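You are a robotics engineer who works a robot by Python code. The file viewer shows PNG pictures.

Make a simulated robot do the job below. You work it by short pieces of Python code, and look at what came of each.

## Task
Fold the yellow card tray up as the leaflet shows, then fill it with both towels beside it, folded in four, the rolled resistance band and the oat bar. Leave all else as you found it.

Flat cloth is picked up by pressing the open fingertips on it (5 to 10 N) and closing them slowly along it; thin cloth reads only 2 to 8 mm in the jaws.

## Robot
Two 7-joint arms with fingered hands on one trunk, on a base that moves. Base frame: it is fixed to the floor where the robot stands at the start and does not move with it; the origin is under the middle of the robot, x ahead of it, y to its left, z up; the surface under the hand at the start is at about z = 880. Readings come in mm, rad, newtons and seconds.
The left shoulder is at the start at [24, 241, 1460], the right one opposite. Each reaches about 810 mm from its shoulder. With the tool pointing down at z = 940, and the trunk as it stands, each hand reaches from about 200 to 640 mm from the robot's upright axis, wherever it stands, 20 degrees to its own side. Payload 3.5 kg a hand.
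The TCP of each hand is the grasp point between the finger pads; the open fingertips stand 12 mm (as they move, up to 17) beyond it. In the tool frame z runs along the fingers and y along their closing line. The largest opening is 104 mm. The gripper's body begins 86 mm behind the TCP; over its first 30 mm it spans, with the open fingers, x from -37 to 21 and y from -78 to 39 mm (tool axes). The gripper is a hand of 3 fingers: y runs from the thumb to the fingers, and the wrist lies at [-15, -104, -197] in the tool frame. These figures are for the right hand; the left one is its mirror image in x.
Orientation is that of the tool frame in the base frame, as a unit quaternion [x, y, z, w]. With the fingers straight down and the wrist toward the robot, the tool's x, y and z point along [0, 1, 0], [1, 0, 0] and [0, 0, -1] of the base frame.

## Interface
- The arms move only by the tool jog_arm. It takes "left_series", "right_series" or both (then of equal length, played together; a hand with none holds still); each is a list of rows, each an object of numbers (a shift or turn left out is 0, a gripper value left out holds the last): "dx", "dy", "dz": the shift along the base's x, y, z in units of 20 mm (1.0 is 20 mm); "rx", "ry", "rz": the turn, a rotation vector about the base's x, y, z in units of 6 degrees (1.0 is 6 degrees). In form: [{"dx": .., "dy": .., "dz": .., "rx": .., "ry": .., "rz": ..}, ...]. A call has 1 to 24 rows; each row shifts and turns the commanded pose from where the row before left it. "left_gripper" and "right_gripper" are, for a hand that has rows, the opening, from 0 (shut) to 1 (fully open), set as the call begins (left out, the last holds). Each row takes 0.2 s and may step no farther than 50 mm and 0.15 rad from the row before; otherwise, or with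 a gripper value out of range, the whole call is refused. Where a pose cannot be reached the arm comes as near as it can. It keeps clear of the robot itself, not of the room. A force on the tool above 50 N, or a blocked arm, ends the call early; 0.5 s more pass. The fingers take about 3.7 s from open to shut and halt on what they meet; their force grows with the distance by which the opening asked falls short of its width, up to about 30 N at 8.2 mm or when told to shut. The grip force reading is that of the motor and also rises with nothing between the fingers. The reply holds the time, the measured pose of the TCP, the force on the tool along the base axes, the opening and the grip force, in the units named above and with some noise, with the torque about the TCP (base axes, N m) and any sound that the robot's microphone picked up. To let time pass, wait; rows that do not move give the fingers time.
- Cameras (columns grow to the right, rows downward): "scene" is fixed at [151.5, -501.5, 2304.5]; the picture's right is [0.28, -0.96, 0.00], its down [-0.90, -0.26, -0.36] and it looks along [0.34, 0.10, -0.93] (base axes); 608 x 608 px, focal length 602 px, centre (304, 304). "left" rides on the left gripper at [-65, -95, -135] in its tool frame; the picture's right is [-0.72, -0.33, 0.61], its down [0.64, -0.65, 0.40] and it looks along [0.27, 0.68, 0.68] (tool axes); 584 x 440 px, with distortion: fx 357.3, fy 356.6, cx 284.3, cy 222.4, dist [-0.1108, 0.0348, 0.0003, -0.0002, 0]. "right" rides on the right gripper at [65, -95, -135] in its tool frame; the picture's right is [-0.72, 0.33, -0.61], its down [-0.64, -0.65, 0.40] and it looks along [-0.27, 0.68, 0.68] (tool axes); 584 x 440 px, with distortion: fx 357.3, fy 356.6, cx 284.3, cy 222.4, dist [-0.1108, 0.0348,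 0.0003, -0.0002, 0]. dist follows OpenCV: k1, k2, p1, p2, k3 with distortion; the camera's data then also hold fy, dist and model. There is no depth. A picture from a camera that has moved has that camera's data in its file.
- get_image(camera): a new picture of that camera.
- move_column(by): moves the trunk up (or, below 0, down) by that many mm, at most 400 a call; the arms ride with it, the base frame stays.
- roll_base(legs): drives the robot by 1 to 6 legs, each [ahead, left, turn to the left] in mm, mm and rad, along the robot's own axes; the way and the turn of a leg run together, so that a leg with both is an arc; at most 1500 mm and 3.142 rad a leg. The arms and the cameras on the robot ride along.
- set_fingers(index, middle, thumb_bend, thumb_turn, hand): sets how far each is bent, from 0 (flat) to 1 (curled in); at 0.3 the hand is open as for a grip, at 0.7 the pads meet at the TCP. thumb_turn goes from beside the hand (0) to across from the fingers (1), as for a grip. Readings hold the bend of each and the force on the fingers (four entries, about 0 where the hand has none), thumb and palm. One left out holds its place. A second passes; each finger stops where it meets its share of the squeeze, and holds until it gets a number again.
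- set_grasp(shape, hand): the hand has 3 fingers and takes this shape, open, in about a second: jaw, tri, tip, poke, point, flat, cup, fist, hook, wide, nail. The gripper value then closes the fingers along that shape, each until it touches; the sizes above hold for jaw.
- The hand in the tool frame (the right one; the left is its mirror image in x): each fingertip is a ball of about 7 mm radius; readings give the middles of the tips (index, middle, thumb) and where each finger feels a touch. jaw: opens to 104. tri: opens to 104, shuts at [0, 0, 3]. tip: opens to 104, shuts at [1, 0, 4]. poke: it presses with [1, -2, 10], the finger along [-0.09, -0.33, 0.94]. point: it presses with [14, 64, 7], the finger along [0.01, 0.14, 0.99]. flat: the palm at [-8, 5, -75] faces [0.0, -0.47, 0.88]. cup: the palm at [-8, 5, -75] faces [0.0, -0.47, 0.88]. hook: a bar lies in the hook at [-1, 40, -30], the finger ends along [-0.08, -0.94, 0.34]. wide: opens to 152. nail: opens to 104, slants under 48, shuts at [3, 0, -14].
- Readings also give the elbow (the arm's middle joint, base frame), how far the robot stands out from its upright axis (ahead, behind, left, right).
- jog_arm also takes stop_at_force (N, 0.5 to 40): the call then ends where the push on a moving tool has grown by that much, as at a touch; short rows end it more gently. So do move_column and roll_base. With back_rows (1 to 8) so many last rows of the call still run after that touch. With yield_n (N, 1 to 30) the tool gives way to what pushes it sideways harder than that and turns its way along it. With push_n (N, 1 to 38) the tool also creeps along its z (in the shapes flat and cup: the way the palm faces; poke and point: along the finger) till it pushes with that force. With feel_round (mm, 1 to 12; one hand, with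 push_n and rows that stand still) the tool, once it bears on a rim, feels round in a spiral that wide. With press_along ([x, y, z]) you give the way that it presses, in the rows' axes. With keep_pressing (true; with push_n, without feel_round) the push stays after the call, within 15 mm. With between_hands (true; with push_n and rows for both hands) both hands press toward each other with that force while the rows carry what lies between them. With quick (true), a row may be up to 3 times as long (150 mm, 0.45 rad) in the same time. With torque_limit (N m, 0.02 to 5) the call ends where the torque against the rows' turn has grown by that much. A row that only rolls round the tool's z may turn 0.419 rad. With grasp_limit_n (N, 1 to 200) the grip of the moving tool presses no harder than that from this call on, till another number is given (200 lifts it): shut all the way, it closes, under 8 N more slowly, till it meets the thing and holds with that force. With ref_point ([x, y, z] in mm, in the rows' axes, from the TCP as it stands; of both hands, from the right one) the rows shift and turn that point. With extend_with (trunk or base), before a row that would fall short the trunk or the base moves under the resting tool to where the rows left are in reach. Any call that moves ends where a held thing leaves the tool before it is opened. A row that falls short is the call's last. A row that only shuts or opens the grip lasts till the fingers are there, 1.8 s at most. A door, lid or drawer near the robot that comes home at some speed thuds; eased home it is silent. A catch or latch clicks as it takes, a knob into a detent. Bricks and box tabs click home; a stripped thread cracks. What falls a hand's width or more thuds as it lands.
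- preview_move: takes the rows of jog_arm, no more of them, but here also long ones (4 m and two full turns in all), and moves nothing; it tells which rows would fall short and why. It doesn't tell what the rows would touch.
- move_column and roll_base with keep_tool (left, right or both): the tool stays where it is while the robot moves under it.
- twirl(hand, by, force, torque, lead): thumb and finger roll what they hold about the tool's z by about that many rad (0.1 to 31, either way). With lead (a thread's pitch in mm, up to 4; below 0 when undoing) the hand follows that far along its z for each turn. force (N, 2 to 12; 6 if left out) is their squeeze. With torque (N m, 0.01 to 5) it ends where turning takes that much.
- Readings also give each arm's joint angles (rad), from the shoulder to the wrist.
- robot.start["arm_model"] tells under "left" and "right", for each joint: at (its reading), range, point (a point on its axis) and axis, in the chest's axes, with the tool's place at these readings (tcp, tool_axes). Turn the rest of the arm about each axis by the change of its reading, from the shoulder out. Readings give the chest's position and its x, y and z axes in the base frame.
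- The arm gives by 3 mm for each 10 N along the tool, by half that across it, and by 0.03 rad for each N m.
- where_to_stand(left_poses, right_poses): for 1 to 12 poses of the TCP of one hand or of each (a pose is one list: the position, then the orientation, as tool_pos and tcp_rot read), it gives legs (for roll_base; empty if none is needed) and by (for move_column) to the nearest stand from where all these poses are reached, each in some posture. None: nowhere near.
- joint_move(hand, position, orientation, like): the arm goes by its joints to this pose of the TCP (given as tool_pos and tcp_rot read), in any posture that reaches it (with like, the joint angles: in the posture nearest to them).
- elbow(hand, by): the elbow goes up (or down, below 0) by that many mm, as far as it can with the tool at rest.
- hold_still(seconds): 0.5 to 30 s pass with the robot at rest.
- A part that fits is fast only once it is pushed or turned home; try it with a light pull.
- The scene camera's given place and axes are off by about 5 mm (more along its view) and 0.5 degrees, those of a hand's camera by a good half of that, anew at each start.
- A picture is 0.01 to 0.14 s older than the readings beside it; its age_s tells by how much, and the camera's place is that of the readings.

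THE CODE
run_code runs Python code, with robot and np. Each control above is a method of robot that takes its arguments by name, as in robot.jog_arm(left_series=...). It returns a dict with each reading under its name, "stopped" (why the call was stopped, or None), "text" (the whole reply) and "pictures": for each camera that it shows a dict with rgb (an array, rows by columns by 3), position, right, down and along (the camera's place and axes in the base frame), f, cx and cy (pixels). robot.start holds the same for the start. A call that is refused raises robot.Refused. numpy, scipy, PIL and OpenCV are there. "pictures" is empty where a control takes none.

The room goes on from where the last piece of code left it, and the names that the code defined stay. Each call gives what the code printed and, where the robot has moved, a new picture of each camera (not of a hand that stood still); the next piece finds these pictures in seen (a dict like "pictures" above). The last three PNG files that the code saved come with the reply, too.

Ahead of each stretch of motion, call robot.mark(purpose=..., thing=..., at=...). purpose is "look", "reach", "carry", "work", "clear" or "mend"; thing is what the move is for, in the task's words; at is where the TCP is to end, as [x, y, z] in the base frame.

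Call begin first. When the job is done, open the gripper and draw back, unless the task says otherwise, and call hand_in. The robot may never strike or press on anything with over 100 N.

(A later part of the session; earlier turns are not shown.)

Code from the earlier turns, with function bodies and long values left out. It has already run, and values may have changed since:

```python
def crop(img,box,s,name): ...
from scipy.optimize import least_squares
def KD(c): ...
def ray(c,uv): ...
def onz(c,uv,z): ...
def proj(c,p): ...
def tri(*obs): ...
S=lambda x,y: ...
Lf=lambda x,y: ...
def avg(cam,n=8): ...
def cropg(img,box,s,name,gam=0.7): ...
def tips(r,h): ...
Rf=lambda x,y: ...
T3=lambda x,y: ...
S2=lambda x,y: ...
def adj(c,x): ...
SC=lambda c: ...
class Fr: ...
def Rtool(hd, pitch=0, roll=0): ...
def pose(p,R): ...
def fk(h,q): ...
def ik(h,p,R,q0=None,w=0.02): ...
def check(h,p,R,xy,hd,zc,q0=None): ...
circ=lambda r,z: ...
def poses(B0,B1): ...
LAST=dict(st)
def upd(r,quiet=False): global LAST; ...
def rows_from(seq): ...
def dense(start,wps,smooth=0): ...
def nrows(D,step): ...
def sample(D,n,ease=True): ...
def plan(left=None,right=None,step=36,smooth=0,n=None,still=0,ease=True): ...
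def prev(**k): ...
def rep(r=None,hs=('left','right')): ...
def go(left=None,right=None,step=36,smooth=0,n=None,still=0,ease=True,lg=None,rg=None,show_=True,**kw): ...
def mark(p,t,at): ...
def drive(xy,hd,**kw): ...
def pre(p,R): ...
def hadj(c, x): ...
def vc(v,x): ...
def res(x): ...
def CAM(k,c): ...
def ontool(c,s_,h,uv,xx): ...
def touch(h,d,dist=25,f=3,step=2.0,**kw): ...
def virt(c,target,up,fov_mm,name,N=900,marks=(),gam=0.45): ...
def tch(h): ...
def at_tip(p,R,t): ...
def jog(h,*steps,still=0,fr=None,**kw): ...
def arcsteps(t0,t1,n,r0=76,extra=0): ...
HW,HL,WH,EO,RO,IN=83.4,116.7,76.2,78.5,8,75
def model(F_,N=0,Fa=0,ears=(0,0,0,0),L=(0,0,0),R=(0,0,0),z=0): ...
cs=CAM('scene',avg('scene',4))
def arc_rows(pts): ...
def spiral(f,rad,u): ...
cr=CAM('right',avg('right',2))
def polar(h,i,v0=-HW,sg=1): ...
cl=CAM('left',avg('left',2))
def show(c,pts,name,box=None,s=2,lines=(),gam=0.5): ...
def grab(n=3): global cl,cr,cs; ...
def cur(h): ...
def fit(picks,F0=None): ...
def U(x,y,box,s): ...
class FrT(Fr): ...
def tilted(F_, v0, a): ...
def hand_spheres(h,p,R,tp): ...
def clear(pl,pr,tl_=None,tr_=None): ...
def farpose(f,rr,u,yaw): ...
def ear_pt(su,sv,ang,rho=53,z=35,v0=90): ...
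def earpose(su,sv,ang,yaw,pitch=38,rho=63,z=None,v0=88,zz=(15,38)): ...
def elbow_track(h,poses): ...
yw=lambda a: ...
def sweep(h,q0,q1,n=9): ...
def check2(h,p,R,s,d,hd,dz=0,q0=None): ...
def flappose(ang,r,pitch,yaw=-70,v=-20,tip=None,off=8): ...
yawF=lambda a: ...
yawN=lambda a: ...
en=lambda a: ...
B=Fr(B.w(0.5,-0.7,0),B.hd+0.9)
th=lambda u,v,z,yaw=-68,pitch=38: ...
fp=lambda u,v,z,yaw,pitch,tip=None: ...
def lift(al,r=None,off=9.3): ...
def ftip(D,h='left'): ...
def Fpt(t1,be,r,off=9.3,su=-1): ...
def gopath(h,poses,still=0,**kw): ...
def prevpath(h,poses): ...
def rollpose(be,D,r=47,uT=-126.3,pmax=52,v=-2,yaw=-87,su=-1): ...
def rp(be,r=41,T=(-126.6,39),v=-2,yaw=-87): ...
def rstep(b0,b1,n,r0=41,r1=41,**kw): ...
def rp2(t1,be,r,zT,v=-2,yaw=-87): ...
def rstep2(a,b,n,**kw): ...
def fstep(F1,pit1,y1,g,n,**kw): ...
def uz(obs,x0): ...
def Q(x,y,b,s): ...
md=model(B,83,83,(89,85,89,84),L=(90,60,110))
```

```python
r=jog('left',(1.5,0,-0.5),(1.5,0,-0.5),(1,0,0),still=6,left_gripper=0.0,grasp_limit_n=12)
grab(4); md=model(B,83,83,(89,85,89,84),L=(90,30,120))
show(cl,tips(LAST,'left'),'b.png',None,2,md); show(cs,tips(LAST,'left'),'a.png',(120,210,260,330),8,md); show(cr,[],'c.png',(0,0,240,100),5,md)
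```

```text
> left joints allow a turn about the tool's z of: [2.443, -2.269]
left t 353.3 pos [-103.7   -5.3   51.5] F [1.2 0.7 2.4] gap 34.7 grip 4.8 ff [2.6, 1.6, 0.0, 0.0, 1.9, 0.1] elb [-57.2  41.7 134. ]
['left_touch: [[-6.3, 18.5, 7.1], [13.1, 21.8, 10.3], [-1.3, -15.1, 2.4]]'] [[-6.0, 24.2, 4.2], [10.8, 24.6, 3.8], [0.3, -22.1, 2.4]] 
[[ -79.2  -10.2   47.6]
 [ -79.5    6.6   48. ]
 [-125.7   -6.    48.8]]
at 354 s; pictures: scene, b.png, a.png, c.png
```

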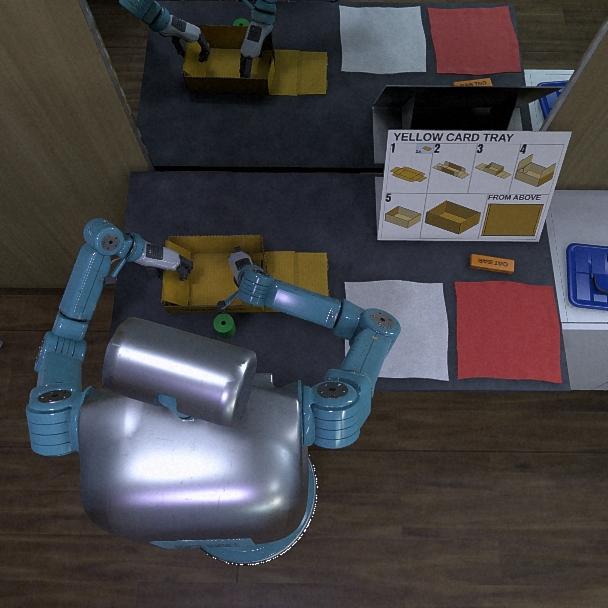

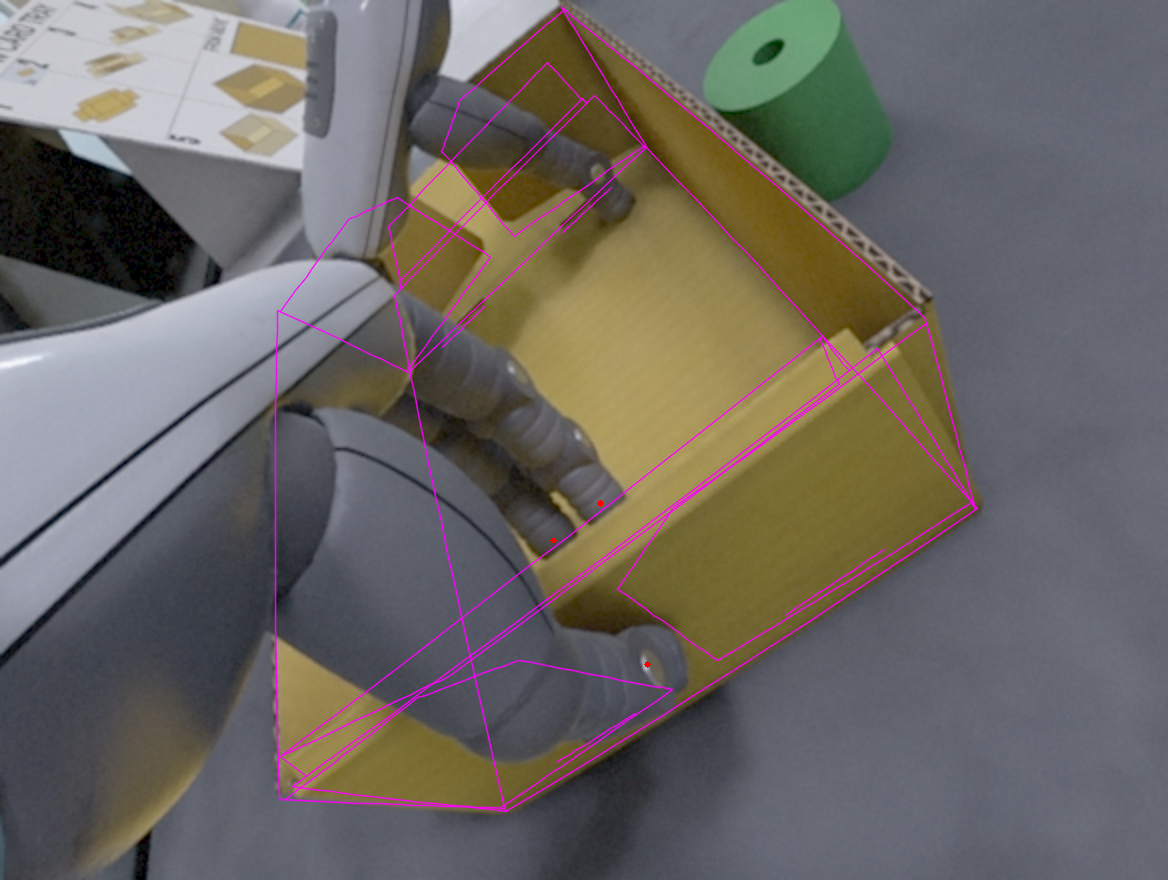

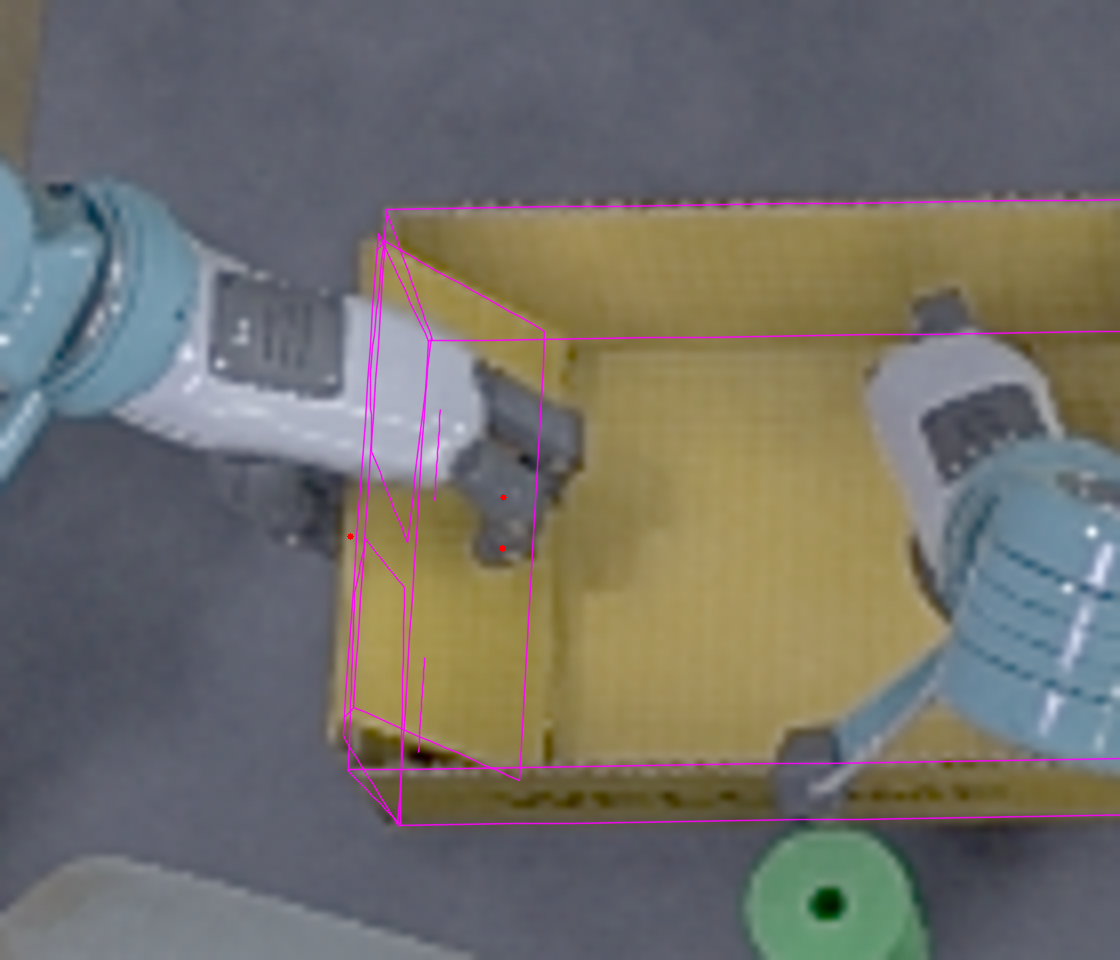

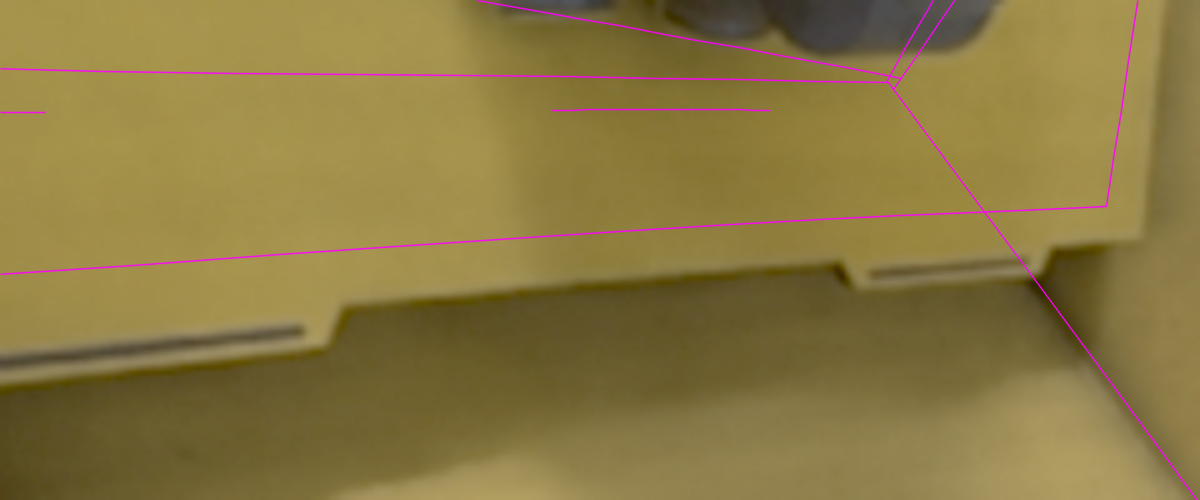

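```python
p,R=cur('right')
W=[(B.w(66,0,30),R),(B.w(45,-8,112),Rtool(B.hd,-6))]
prev(right=W,smooth=10,step=25)
mark('reach','both long walls of the yellow tray',B.w(45,-8,55))
r=go(right=W,smooth=10,step=25)
r=upd(robot.set_fingers(index=0,middle=0,thumb_bend=0,thumb_turn=1,hand='right')); rep(r); print(LAST['right_fingertips'],LAST['right_bend']); print(B.l(tips(LAST,'right')))
```

```text
preview 7 every row is in reach
right fingertips at the last pose, as now bent (base frame): [[712.0, -157.0, 985.0], [717.0, -174.0, 983.0], [602.0, -196.0, 1000.0]]
  > right joints allow a turn about the tool's z of: [2.269, -3.665]
right t 357.4 pos [ 47.1 -10.8 112.2] F [-0.4  0.   0.3] gap 96.6 grip 0.1 ff [0.0, 0.1, 0.0, 0.1, 0.0, 0.0] elb [566.6 131.2 199. ]
left t 358.6 pos [-104.7   -4.2   50.9] F [-1.3 -0.1  2.1] gap 30.8 grip 11.5 ff [4.9, 3.5, 0.0, 0.0, 9.8, 0.0] elb [-57.5  40.7 135. ]
right t 358.6 pos [ 47.  -10.5 112.1] F [-0.2  0.1  0.3] gap 143.6 grip 0.2 ff [0.0, 0.0, 0.0, 0.1, 0.0, 0.0] elb [566.6 131.2 199. ]
[[9.5, 79.8, -8.9], [-10.3, 99.7, -13.7], [1.9, -79.0, -8.5]] [0.14, 0.05, 0.04, 0.99]
[[ 37.3  69.8 111.7]
 [ 57.   90.1 114.3]
 [ 45.3 -88.  129.6]]
at 359 s; pictures: scene, right, left
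```

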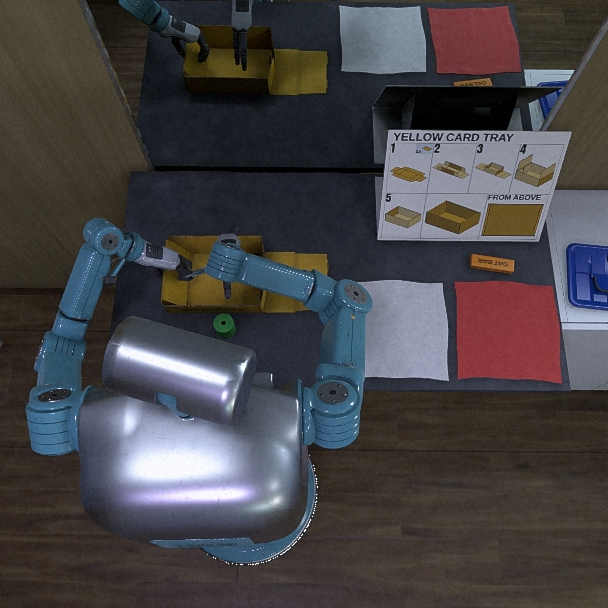

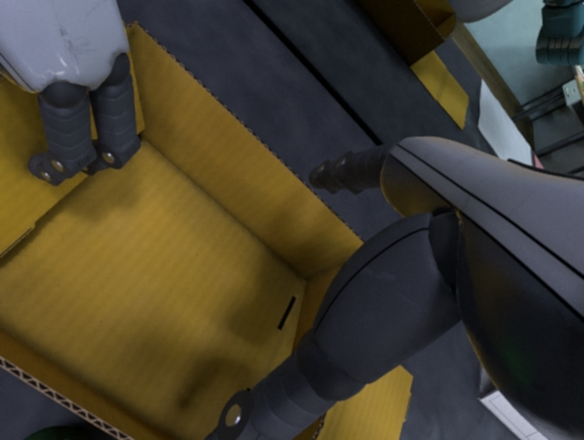

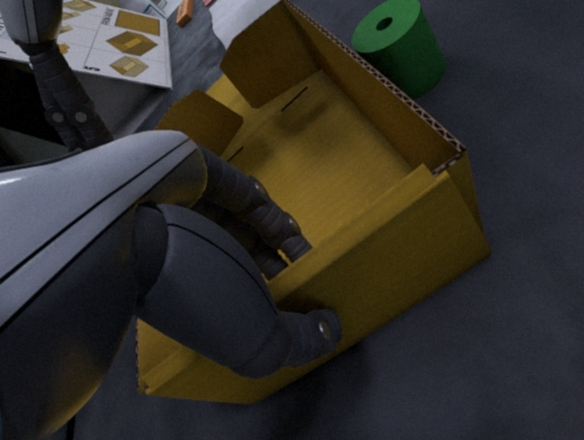

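```python
r=upd(robot.hold_still(seconds=1.0)); rep(r); tch('left'); print(LAST['right_fingertips'],LAST['right_bend']); print(B.l(tips(LAST,'right')))
grab(5); md=model(B,83,83,(89,85,89,84),L=(90,30,120))
show(cl,tips(LAST,'left'),'b.png',None,2,md); show(cs,tips(LAST,'right'),'a.png',(120,210,300,330),7,md); show(cr,tips(LAST,'right'),'c.png',None,2,md)
```

```text
left t 359.6 pos [-104.7   -4.2   50.9] F [-1.3 -0.1  2.2] gap 30.8 grip 12.1 ff [4.9, 3.5, 0.0, 0.0, 9.8, 0.1] elb [-57.5  40.7 135. ]
right t 359.6 pos [ 47.  -10.5 112. ] F [-0.3  0.1  0.2] gap 157.4 grip 0.0 ff [0.0, 0.1, 0.0, 0.1, 0.1, 0.0] elb [566.6 131.2 199. ]
['left_touch: [[-6.4, 17.8, 5.5], [13.3, 20.0, 9.6], [-0.6, -14.5, 2.1]]'] [[-5.1, 20.5, 2.9], [10.8, 23.1, 3.9], [-1.3, -20.3, 2.2]] 
[[ -84.    -8.4   48.3]
 [ -82.1    7.6   47.3]
 [-124.9   -6.4   48.5]]
[[12.6, 92.6, -19.2], [-10.5, 106.0, -18.8], [1.4, -77.9, -8.2]] [0.02, 0.0, 0.06, 0.98]
[[ 34.1  83.6 120.3]
 [ 57.1  97.  118.5]
 [ 45.8 -86.9 129.1]]
at 360 s; pictures: scene, right, b.png, a.png, c.png
```

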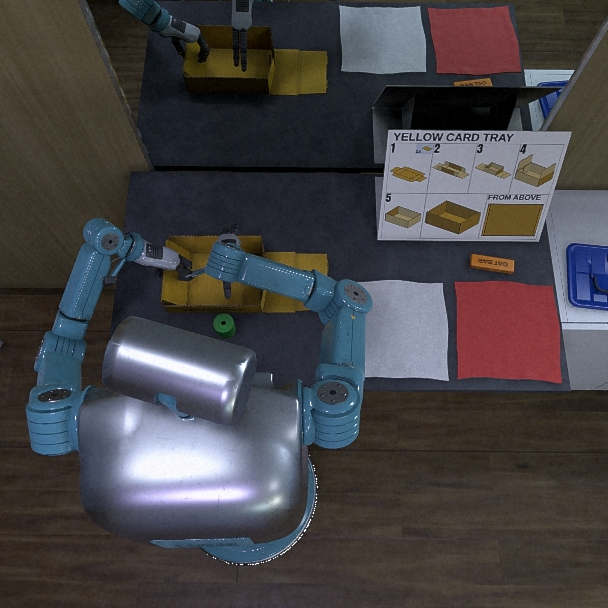

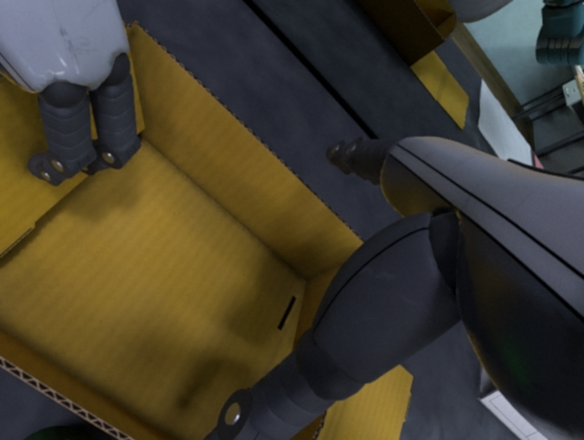

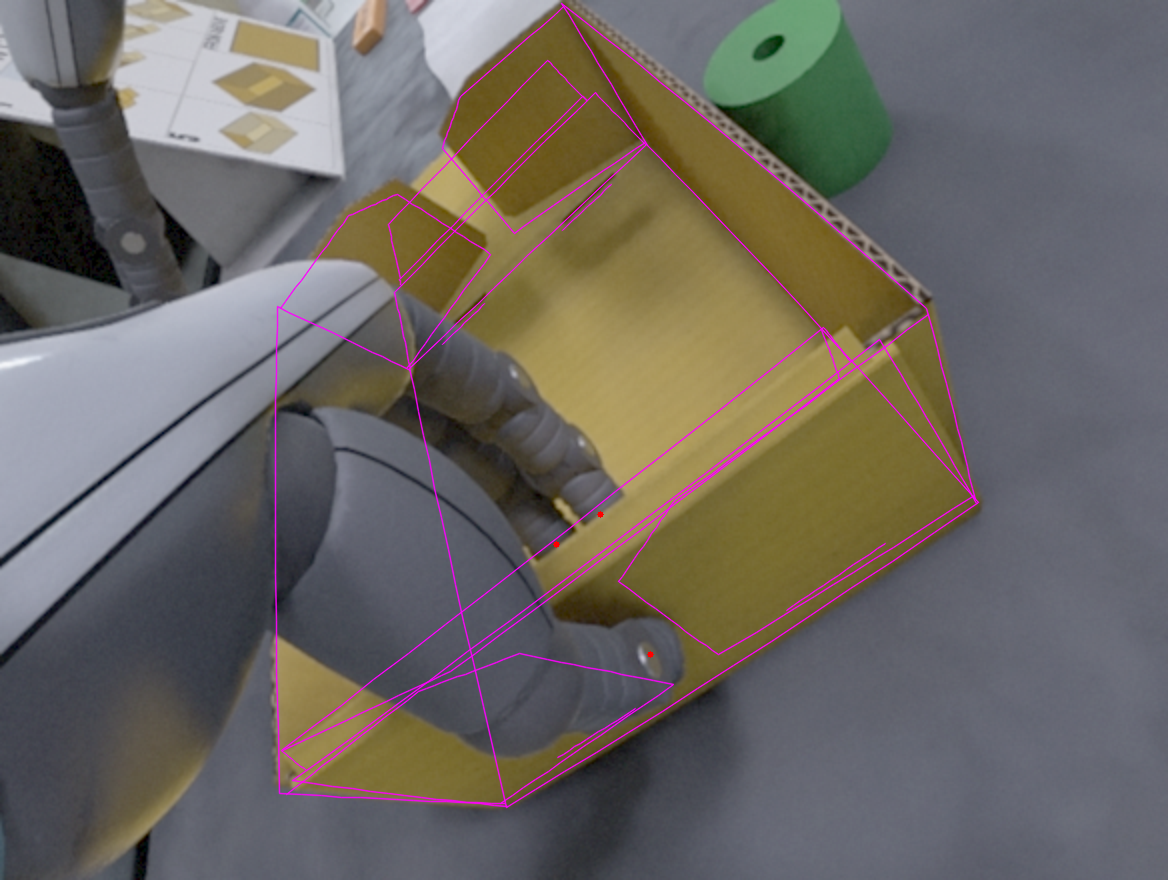

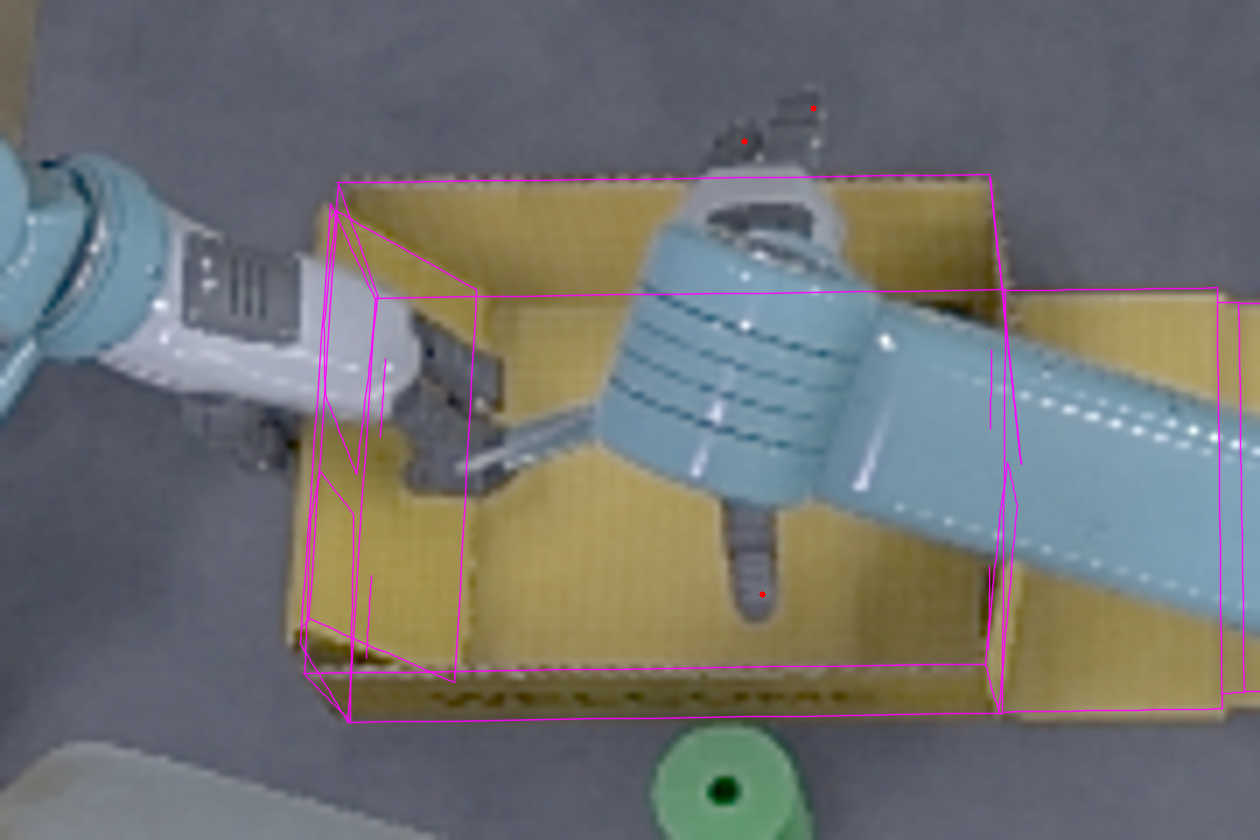

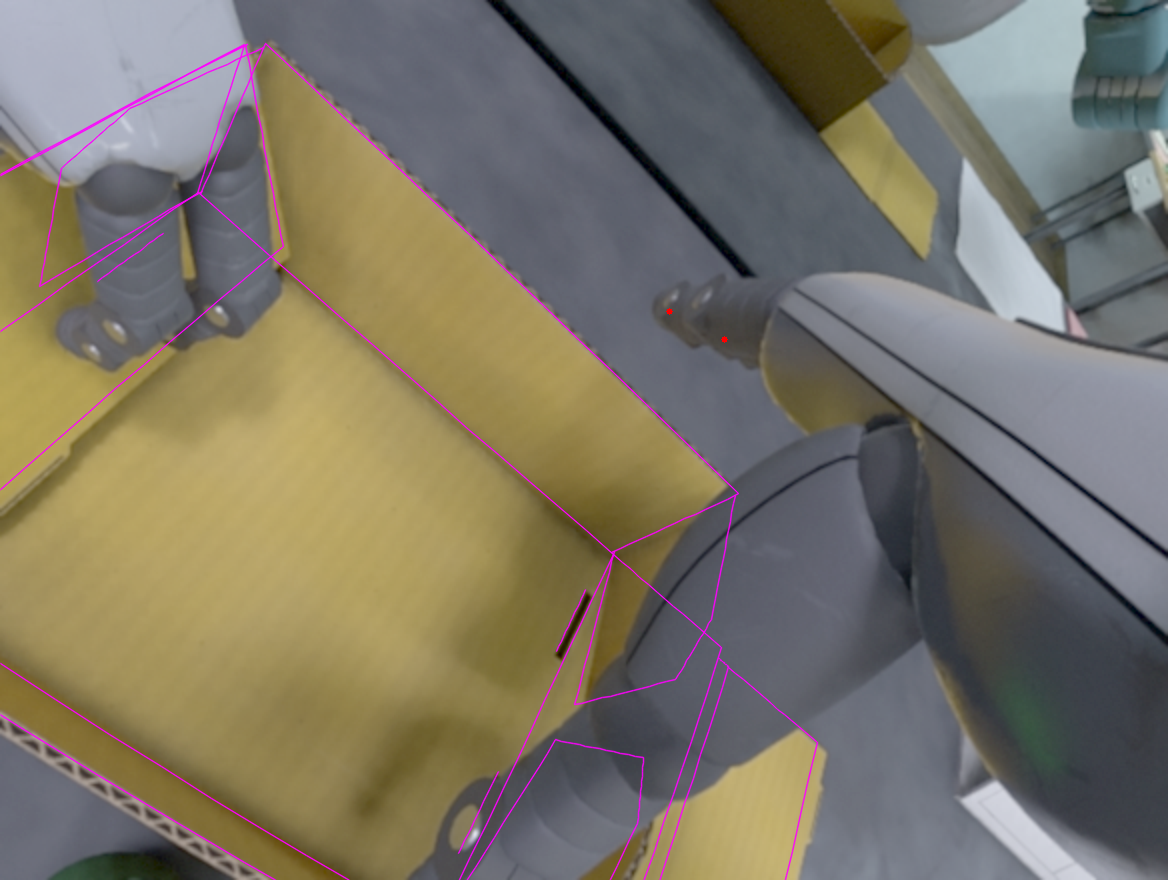

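```python
TT=np.array(LAST['right_fingertips'][2]); TM=np.array(LAST['right_fingertips'][1])
sp=lambda v,z,pit,u=40: at_tip(B.w(u,v,z),Rtool(B.hd+2,pit),TT)
for w in (sp(-106,79,0),sp(-92.5,79,0),sp(-92.5,79,-1.8)): print(B.l(w[0]+w[1]@TM), clear(cur('left'),w))
r=upd(robot.jog_arm(left_series=[{'dx':0.}]*2,left_gripper=0.0,grasp_limit_n=4)); rep(r,['left'])
W=[sp(-107,98,-1),sp(-106,79,1)]
r=go(right=W,smooth=8,step=20); tch('right')
mark('work','both long walls of the yellow tray',sp(-92.5,79,-1.8)[0])
r=go(right=[sp(-92.5,79,1)],n=4,ease=False,stop_at_force=5); tch('right'); rep(r,['left'])
grab(4); md=model(B,90,83,(89,85,89,84),L=(90,30,120))
show(cl,tips(LAST,'right'),'b.png',None,2,md); show(cs,tips(LAST,'right'),'a.png',(120,210,300,330),7,md); show(cr,tips(LAST,'right'),'c.png',None,2,md)
```

```text
[45.5 78.2 89.6] (np.float64(80.2), 9, 8)
[45.5 91.7 89.6] (np.float64(84.9), 0, 5)
[45.5 91.9 83.8] (np.float64(83.8), 0, 5)
  > left joints allow a turn about the tool's z of: [2.443, -1.92]
left t 360.5 pos [-104.2   -4.2   51.4] F [ 0.7 -0.2  2.7] gap 30.0 grip 4.3 ff [2.7, 1.9, 0.0, 0.0, 3.6, 0.0] elb [-57.2  41.7 135. ]
  > right joints allow a turn about the tool's z of: [1.571, -4.189]
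right t 361.6 pos [ 39.3 -27.8  71.7] F [-0.  -0.1  0.9] gap 160.7 grip 0.0 ff [0.1, 0.0, 0.0, 0.1, 0.0, 0.0] elb [579.5 110.9 173. ]
[] [[10.7, 96.3, -24.4], [-10.5, 106.0, -18.8], [1.4, -77.9, -8.2]] 
[[  25.3   67.8   97.4]
 [  46.1   78.3   91.8]
 [  40.7 -105.8   78.9]]
  > right joints allow a turn about the tool's z of: [1.571, -4.014]
right t 362.9 pos [ 38.5 -15.3  72.9] F [ 1.5 -2.9  2.1] gap 160.4 grip 1.5 ff [0.0, 0.1, 0.1, 0.1, 3.1, 0.0] elb [578.4 114.3 176. ]
['right_touch: [-, -, [4.7, -72.8, -4.6]]'] [[10.7, 96.3, -24.4], [-10.5, 106.0, -18.8], [4.8, -77.3, -6.2]] 
[[ 24.2  80.1  98.8]
 [ 45.   90.7  93.2]
 [ 36.7 -92.8  78. ]]
  > right joints allow a turn about the tool's z of: [1.571, -4.014]
left t 362.9 pos [-105.    -3.9   51.2] F [-1.7  1.   2.9] gap 30.5 grip 4.2 ff [1.9, 1.3, 0.0, 0.0, 3.9, 0.0] elb [-58.2  41.9 135. ]
at 363 s; pictures: scene, right, b.png, a.png, c.png
```

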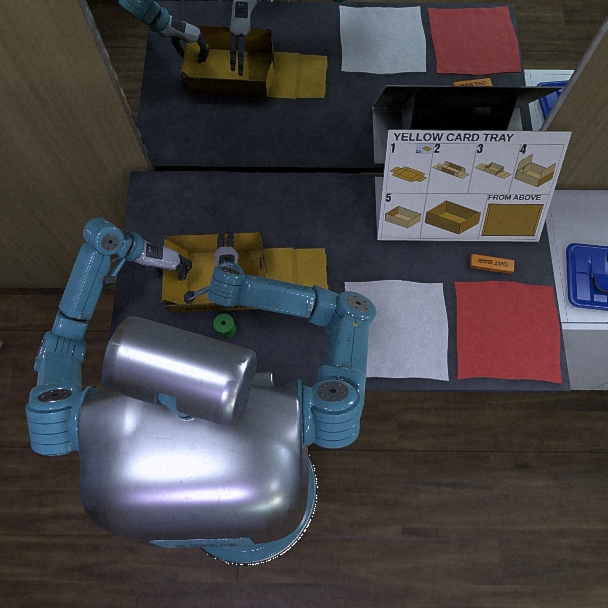

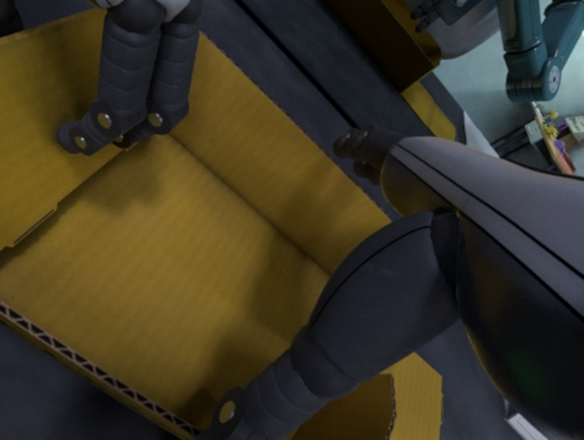

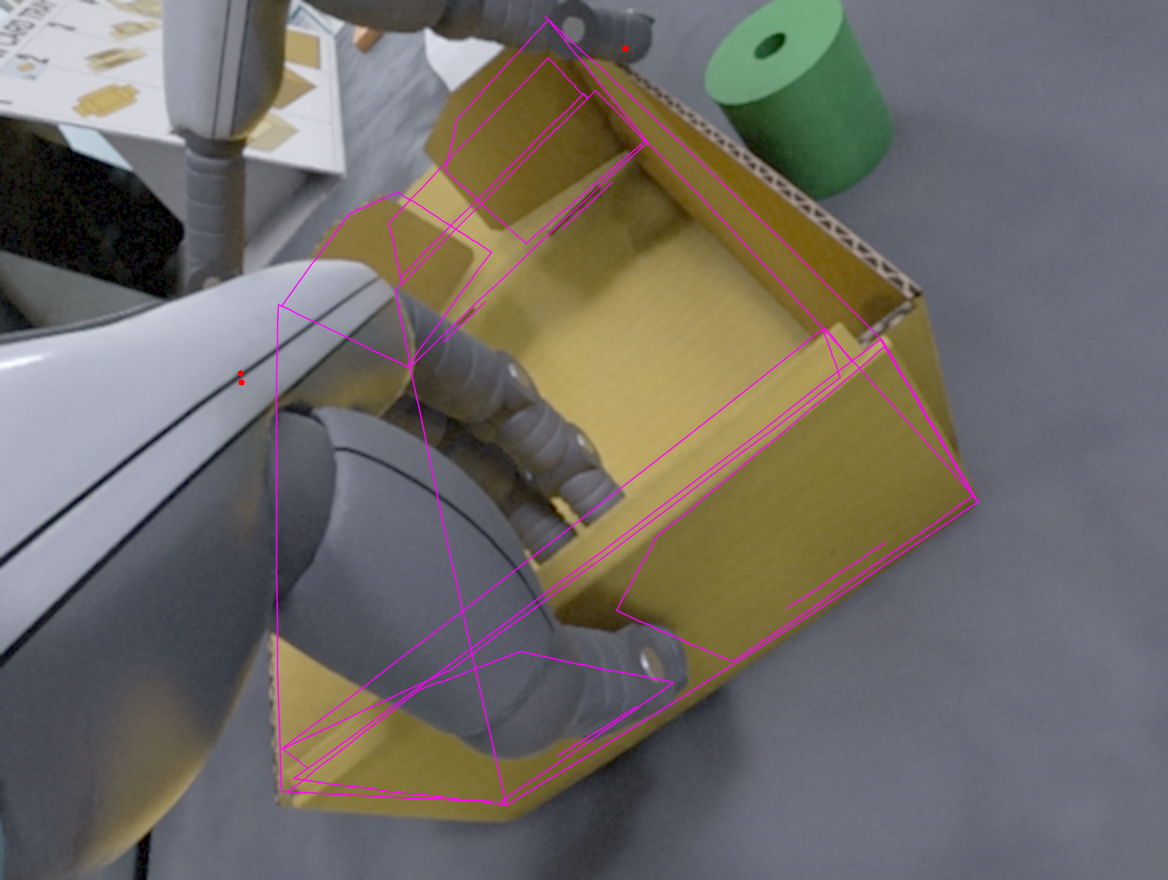

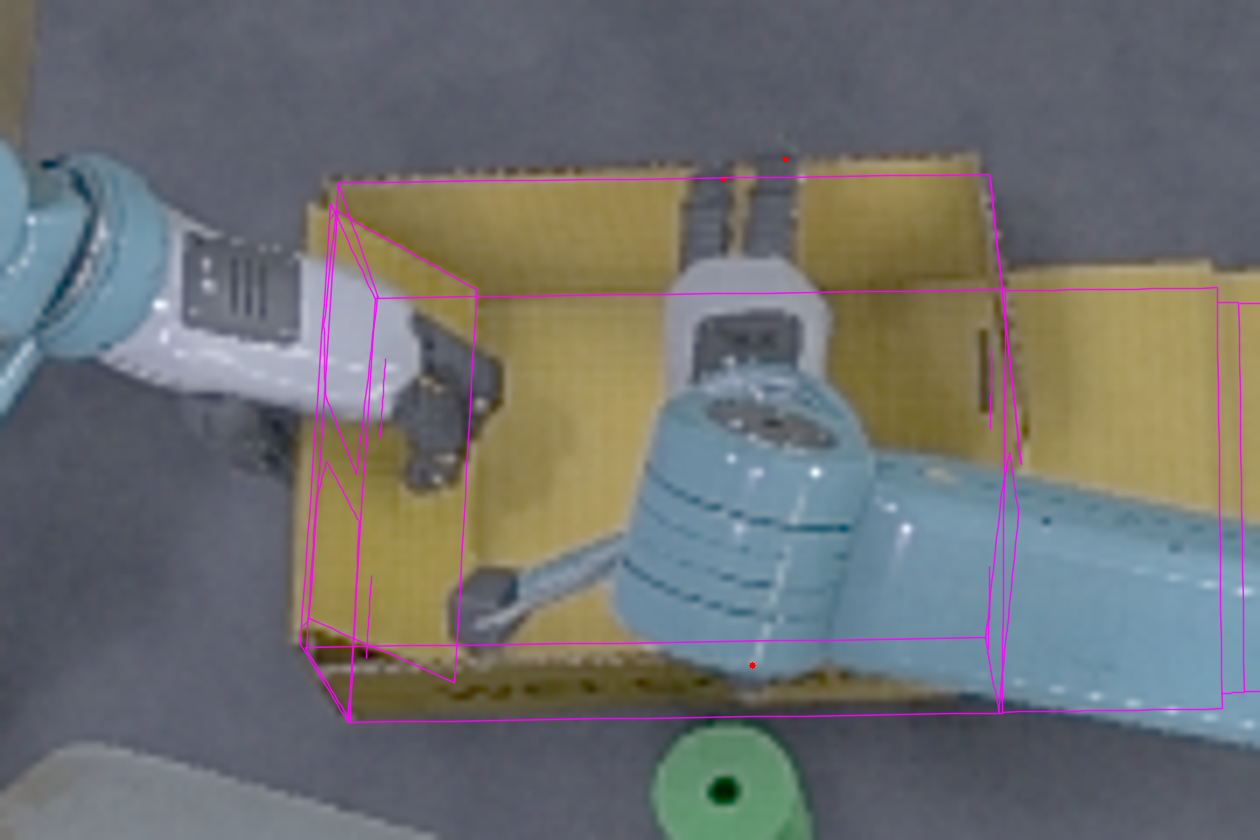

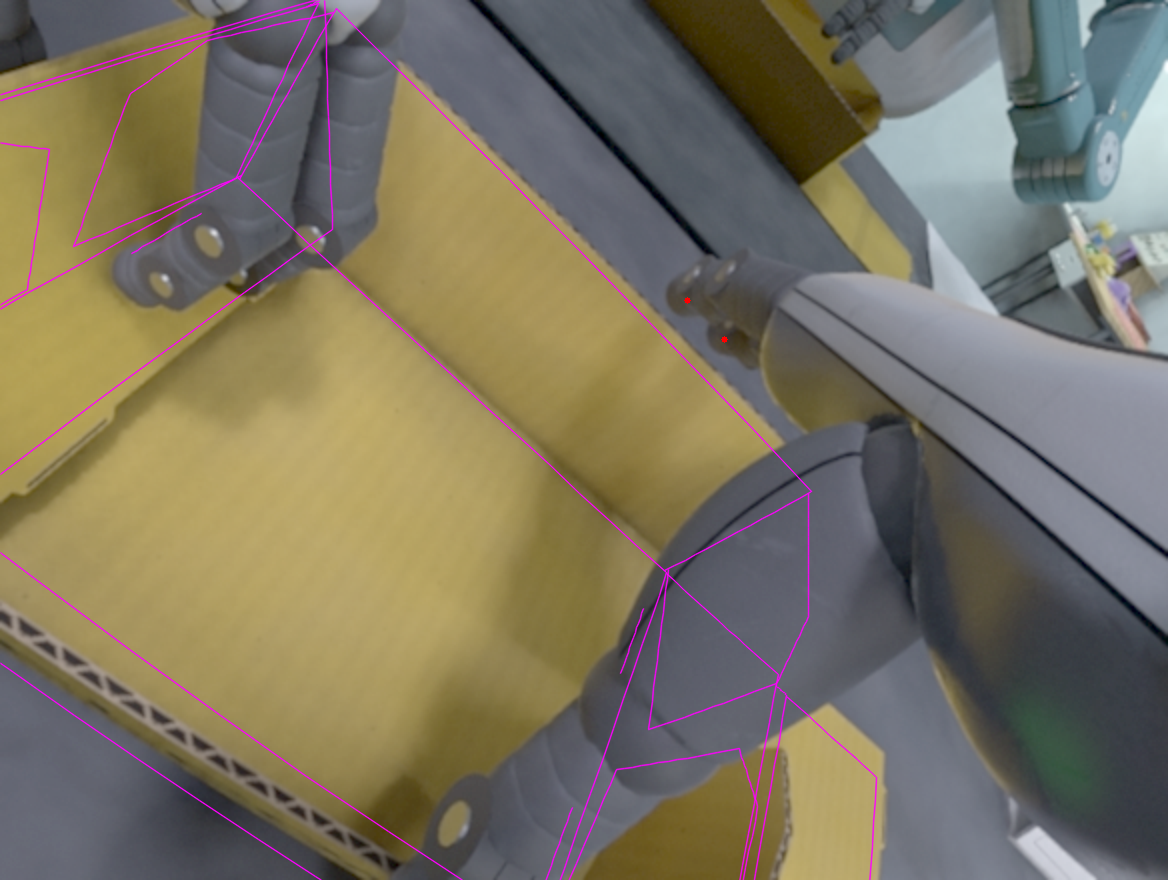

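```python
r=jog('left',(1.3,0,0.5),(1.3,0,0.5),still=3,left_gripper=39/152,grasp_limit_n=12); rep(r,['right'])
grab(4)
B2=Fr(B.w(-1,3.5,0),B.hd+1.7); md=model(B2,83,83,(89,85,89,84),L=(88,30,115))
show(cl,tips(LAST,'right'),'b.png',None,2,md); show(cs,tips(LAST,'right'),'a.png',(120,210,300,330),7,md); show(cr,tips(LAST,'right'),'c.png',None,2,md)
```

```text
> left joints allow a turn about the tool's z of: [2.443, -1.92]
left t 365.1 pos [-102.7   -5.1   51.9] F [-0.   0.6  1.4] gap 38.4 grip 0.0 ff [0.8, 0.5, 0.0, 0.0, 0.6, 0.0] elb [-57.2  41.7 135. ]
['left_touch: [[-6.5, 21.2, 6.4], [12.3, 23.5, 9.2], [-0.4, -18.9, 3.0]]'] [[-5.8, 26.0, 3.6], [10.8, 26.8, 3.9], [0.0, -25.7, 3.1]] 
[[ -76.4   -9.7   48.6]
 [ -76.3    6.9   48.2]
 [-128.3   -6.2   48.5]]
  > left joints allow a turn about the tool's z of: [2.443, -1.92]
right t 365.1 pos [ 38.4 -14.9  72.7] F [ 0.2 -0.3  0.2] gap 161.6 grip 0.1 ff [0.0, 0.1, 0.0, 0.1, 0.1, 0.1] elb [576.5 114.8 176. ]
at 365 s; pictures: scene, left, b.png, a.png, c.png
```

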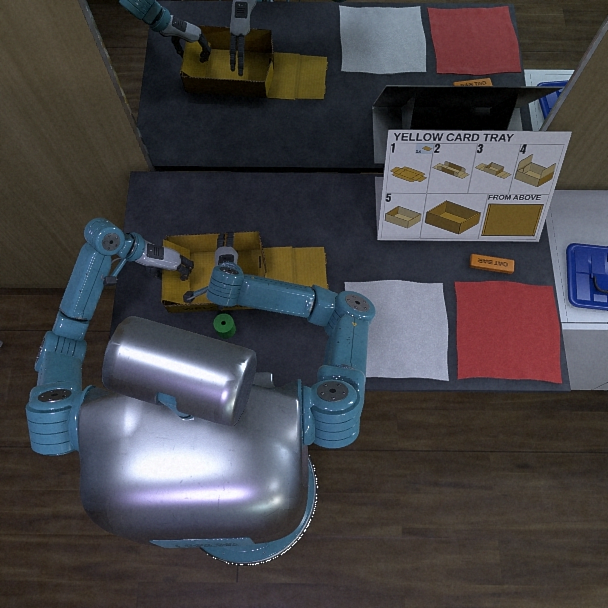

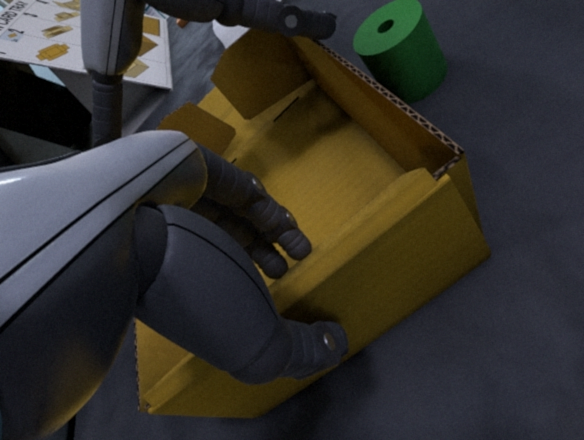

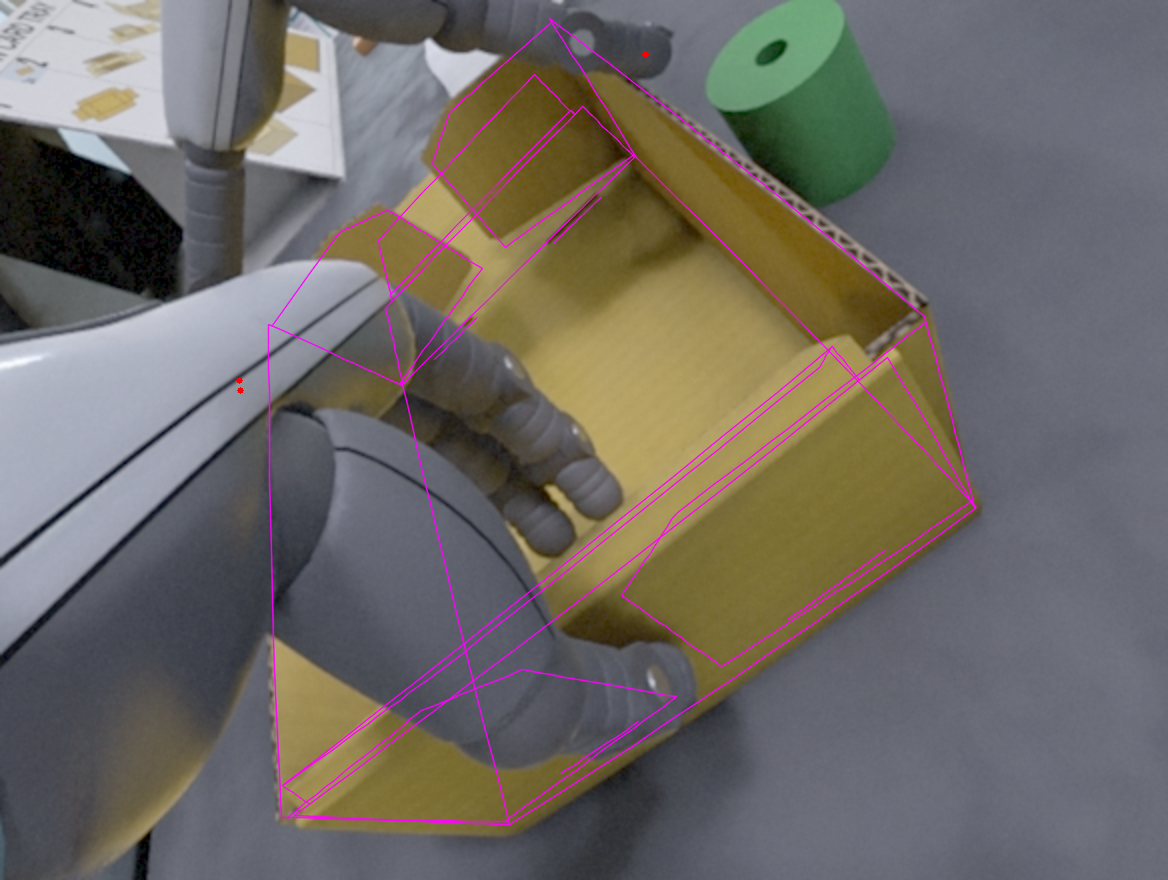

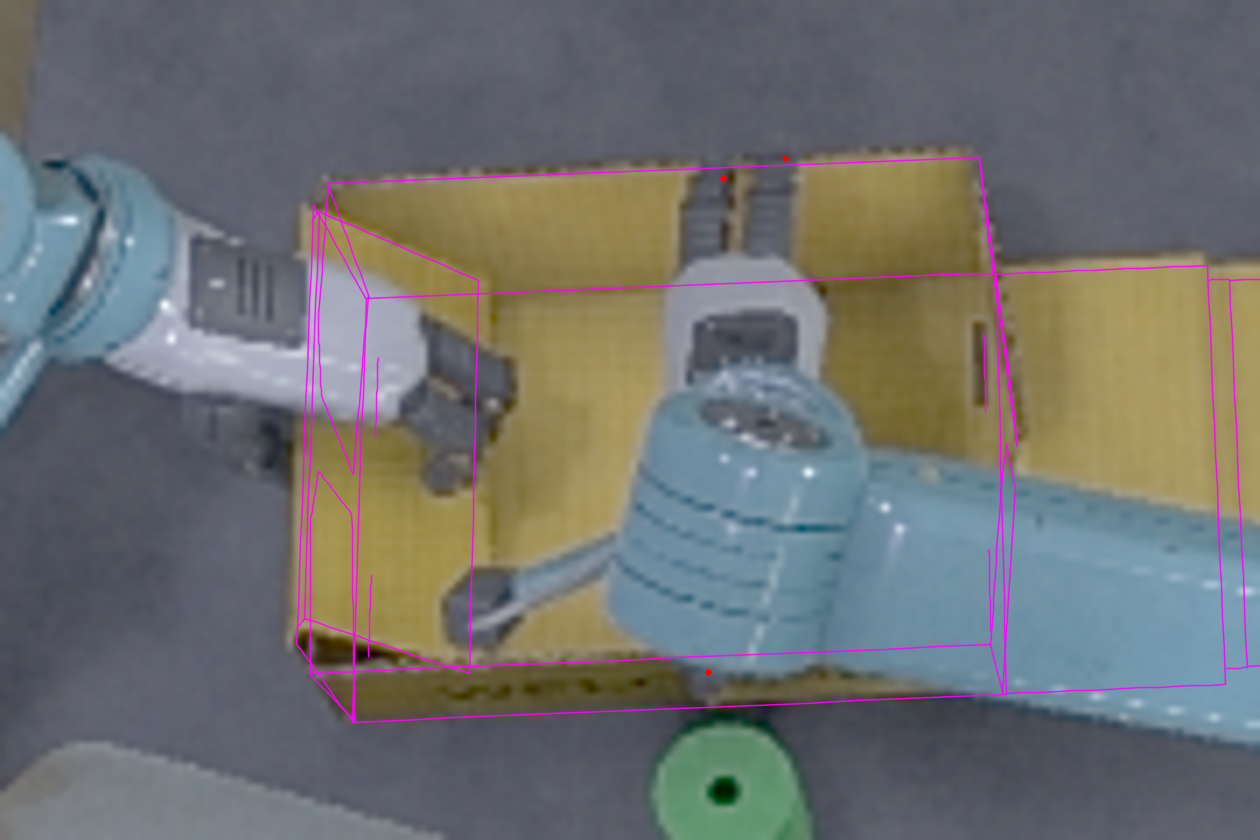

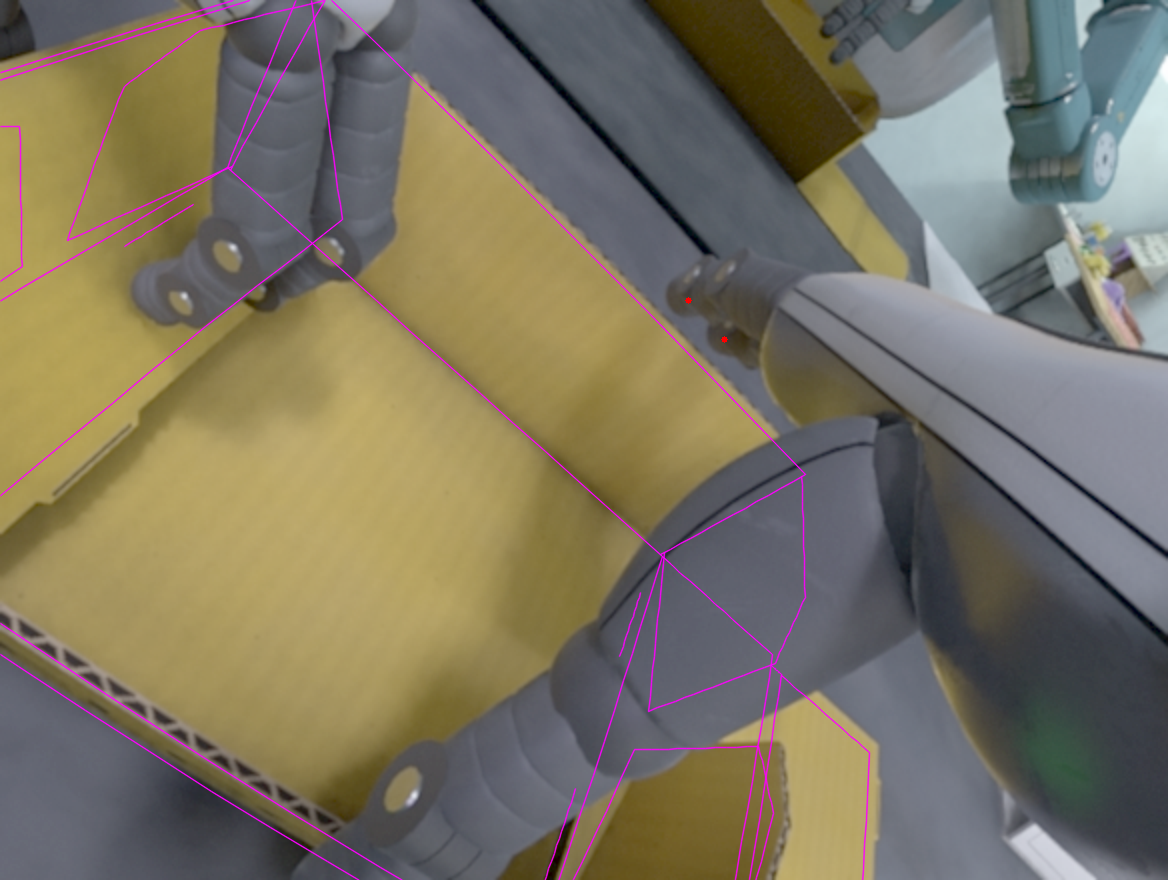

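```python
print(LAST['right_fingertips'],LAST['right_bend'],LAST['right_shape']); print(B.l(tips(LAST,'right')))
bx=(120,210)
F2=fit([(cs,(111.6,43,0),Q(980,364,bx,7),1),(cs,(HL+EO,83,0),Q(1208,254,bx,7),1),(cl,(-118,-83,0),Q(985,508,(0,0),2),0.3),(cl,(-118,83,0),Q(512,836,(0,0),2),0.3),(cl,(111.6,-43,0),Q(572,218,(0,0),2),0.5)],B)
md=model(F2,83,83,(89,85,89,84),L=(88,30,112))
show(cl,tips(LAST,'right'),'b.png',None,2,md); show(cs,tips(LAST,'right'),'a.png',(120,210,340,330),6,md); show(cr,tips(LAST,'right'),'c.png',None,2,md)
print(F2.l(tips(LAST,'right')),F2.l(tips(LAST,'left')))
```

```text
[[10.7, 96.3, -24.4], [-10.5, 106.0, -18.8], [18.8, -80.4, -9.1]] [0.0, 0.0, 0.04, 0.86] fingers
[[ 24.2  80.5  98.8]
 [ 45.   91.1  93.4]
 [ 22.4 -96.   80.3]]
fit [255.  277.1   0. ] 19.38 res [ 0.1  0.5 -0.9  0.5 -0.7 -0.1  0.4 -0.7  0.3  1.1]
[[  29.1   75.4   98.8]
 [  50.4   85.1   93.4]
 [  19.8 -100.9   80.3]] [[ -75.3  -10.5   48.6]
 [ -74.5    6.1   48.2]
 [-127.    -4.7   48.5]]
at 365 s; pictures: b.png, a.png, c.png
```

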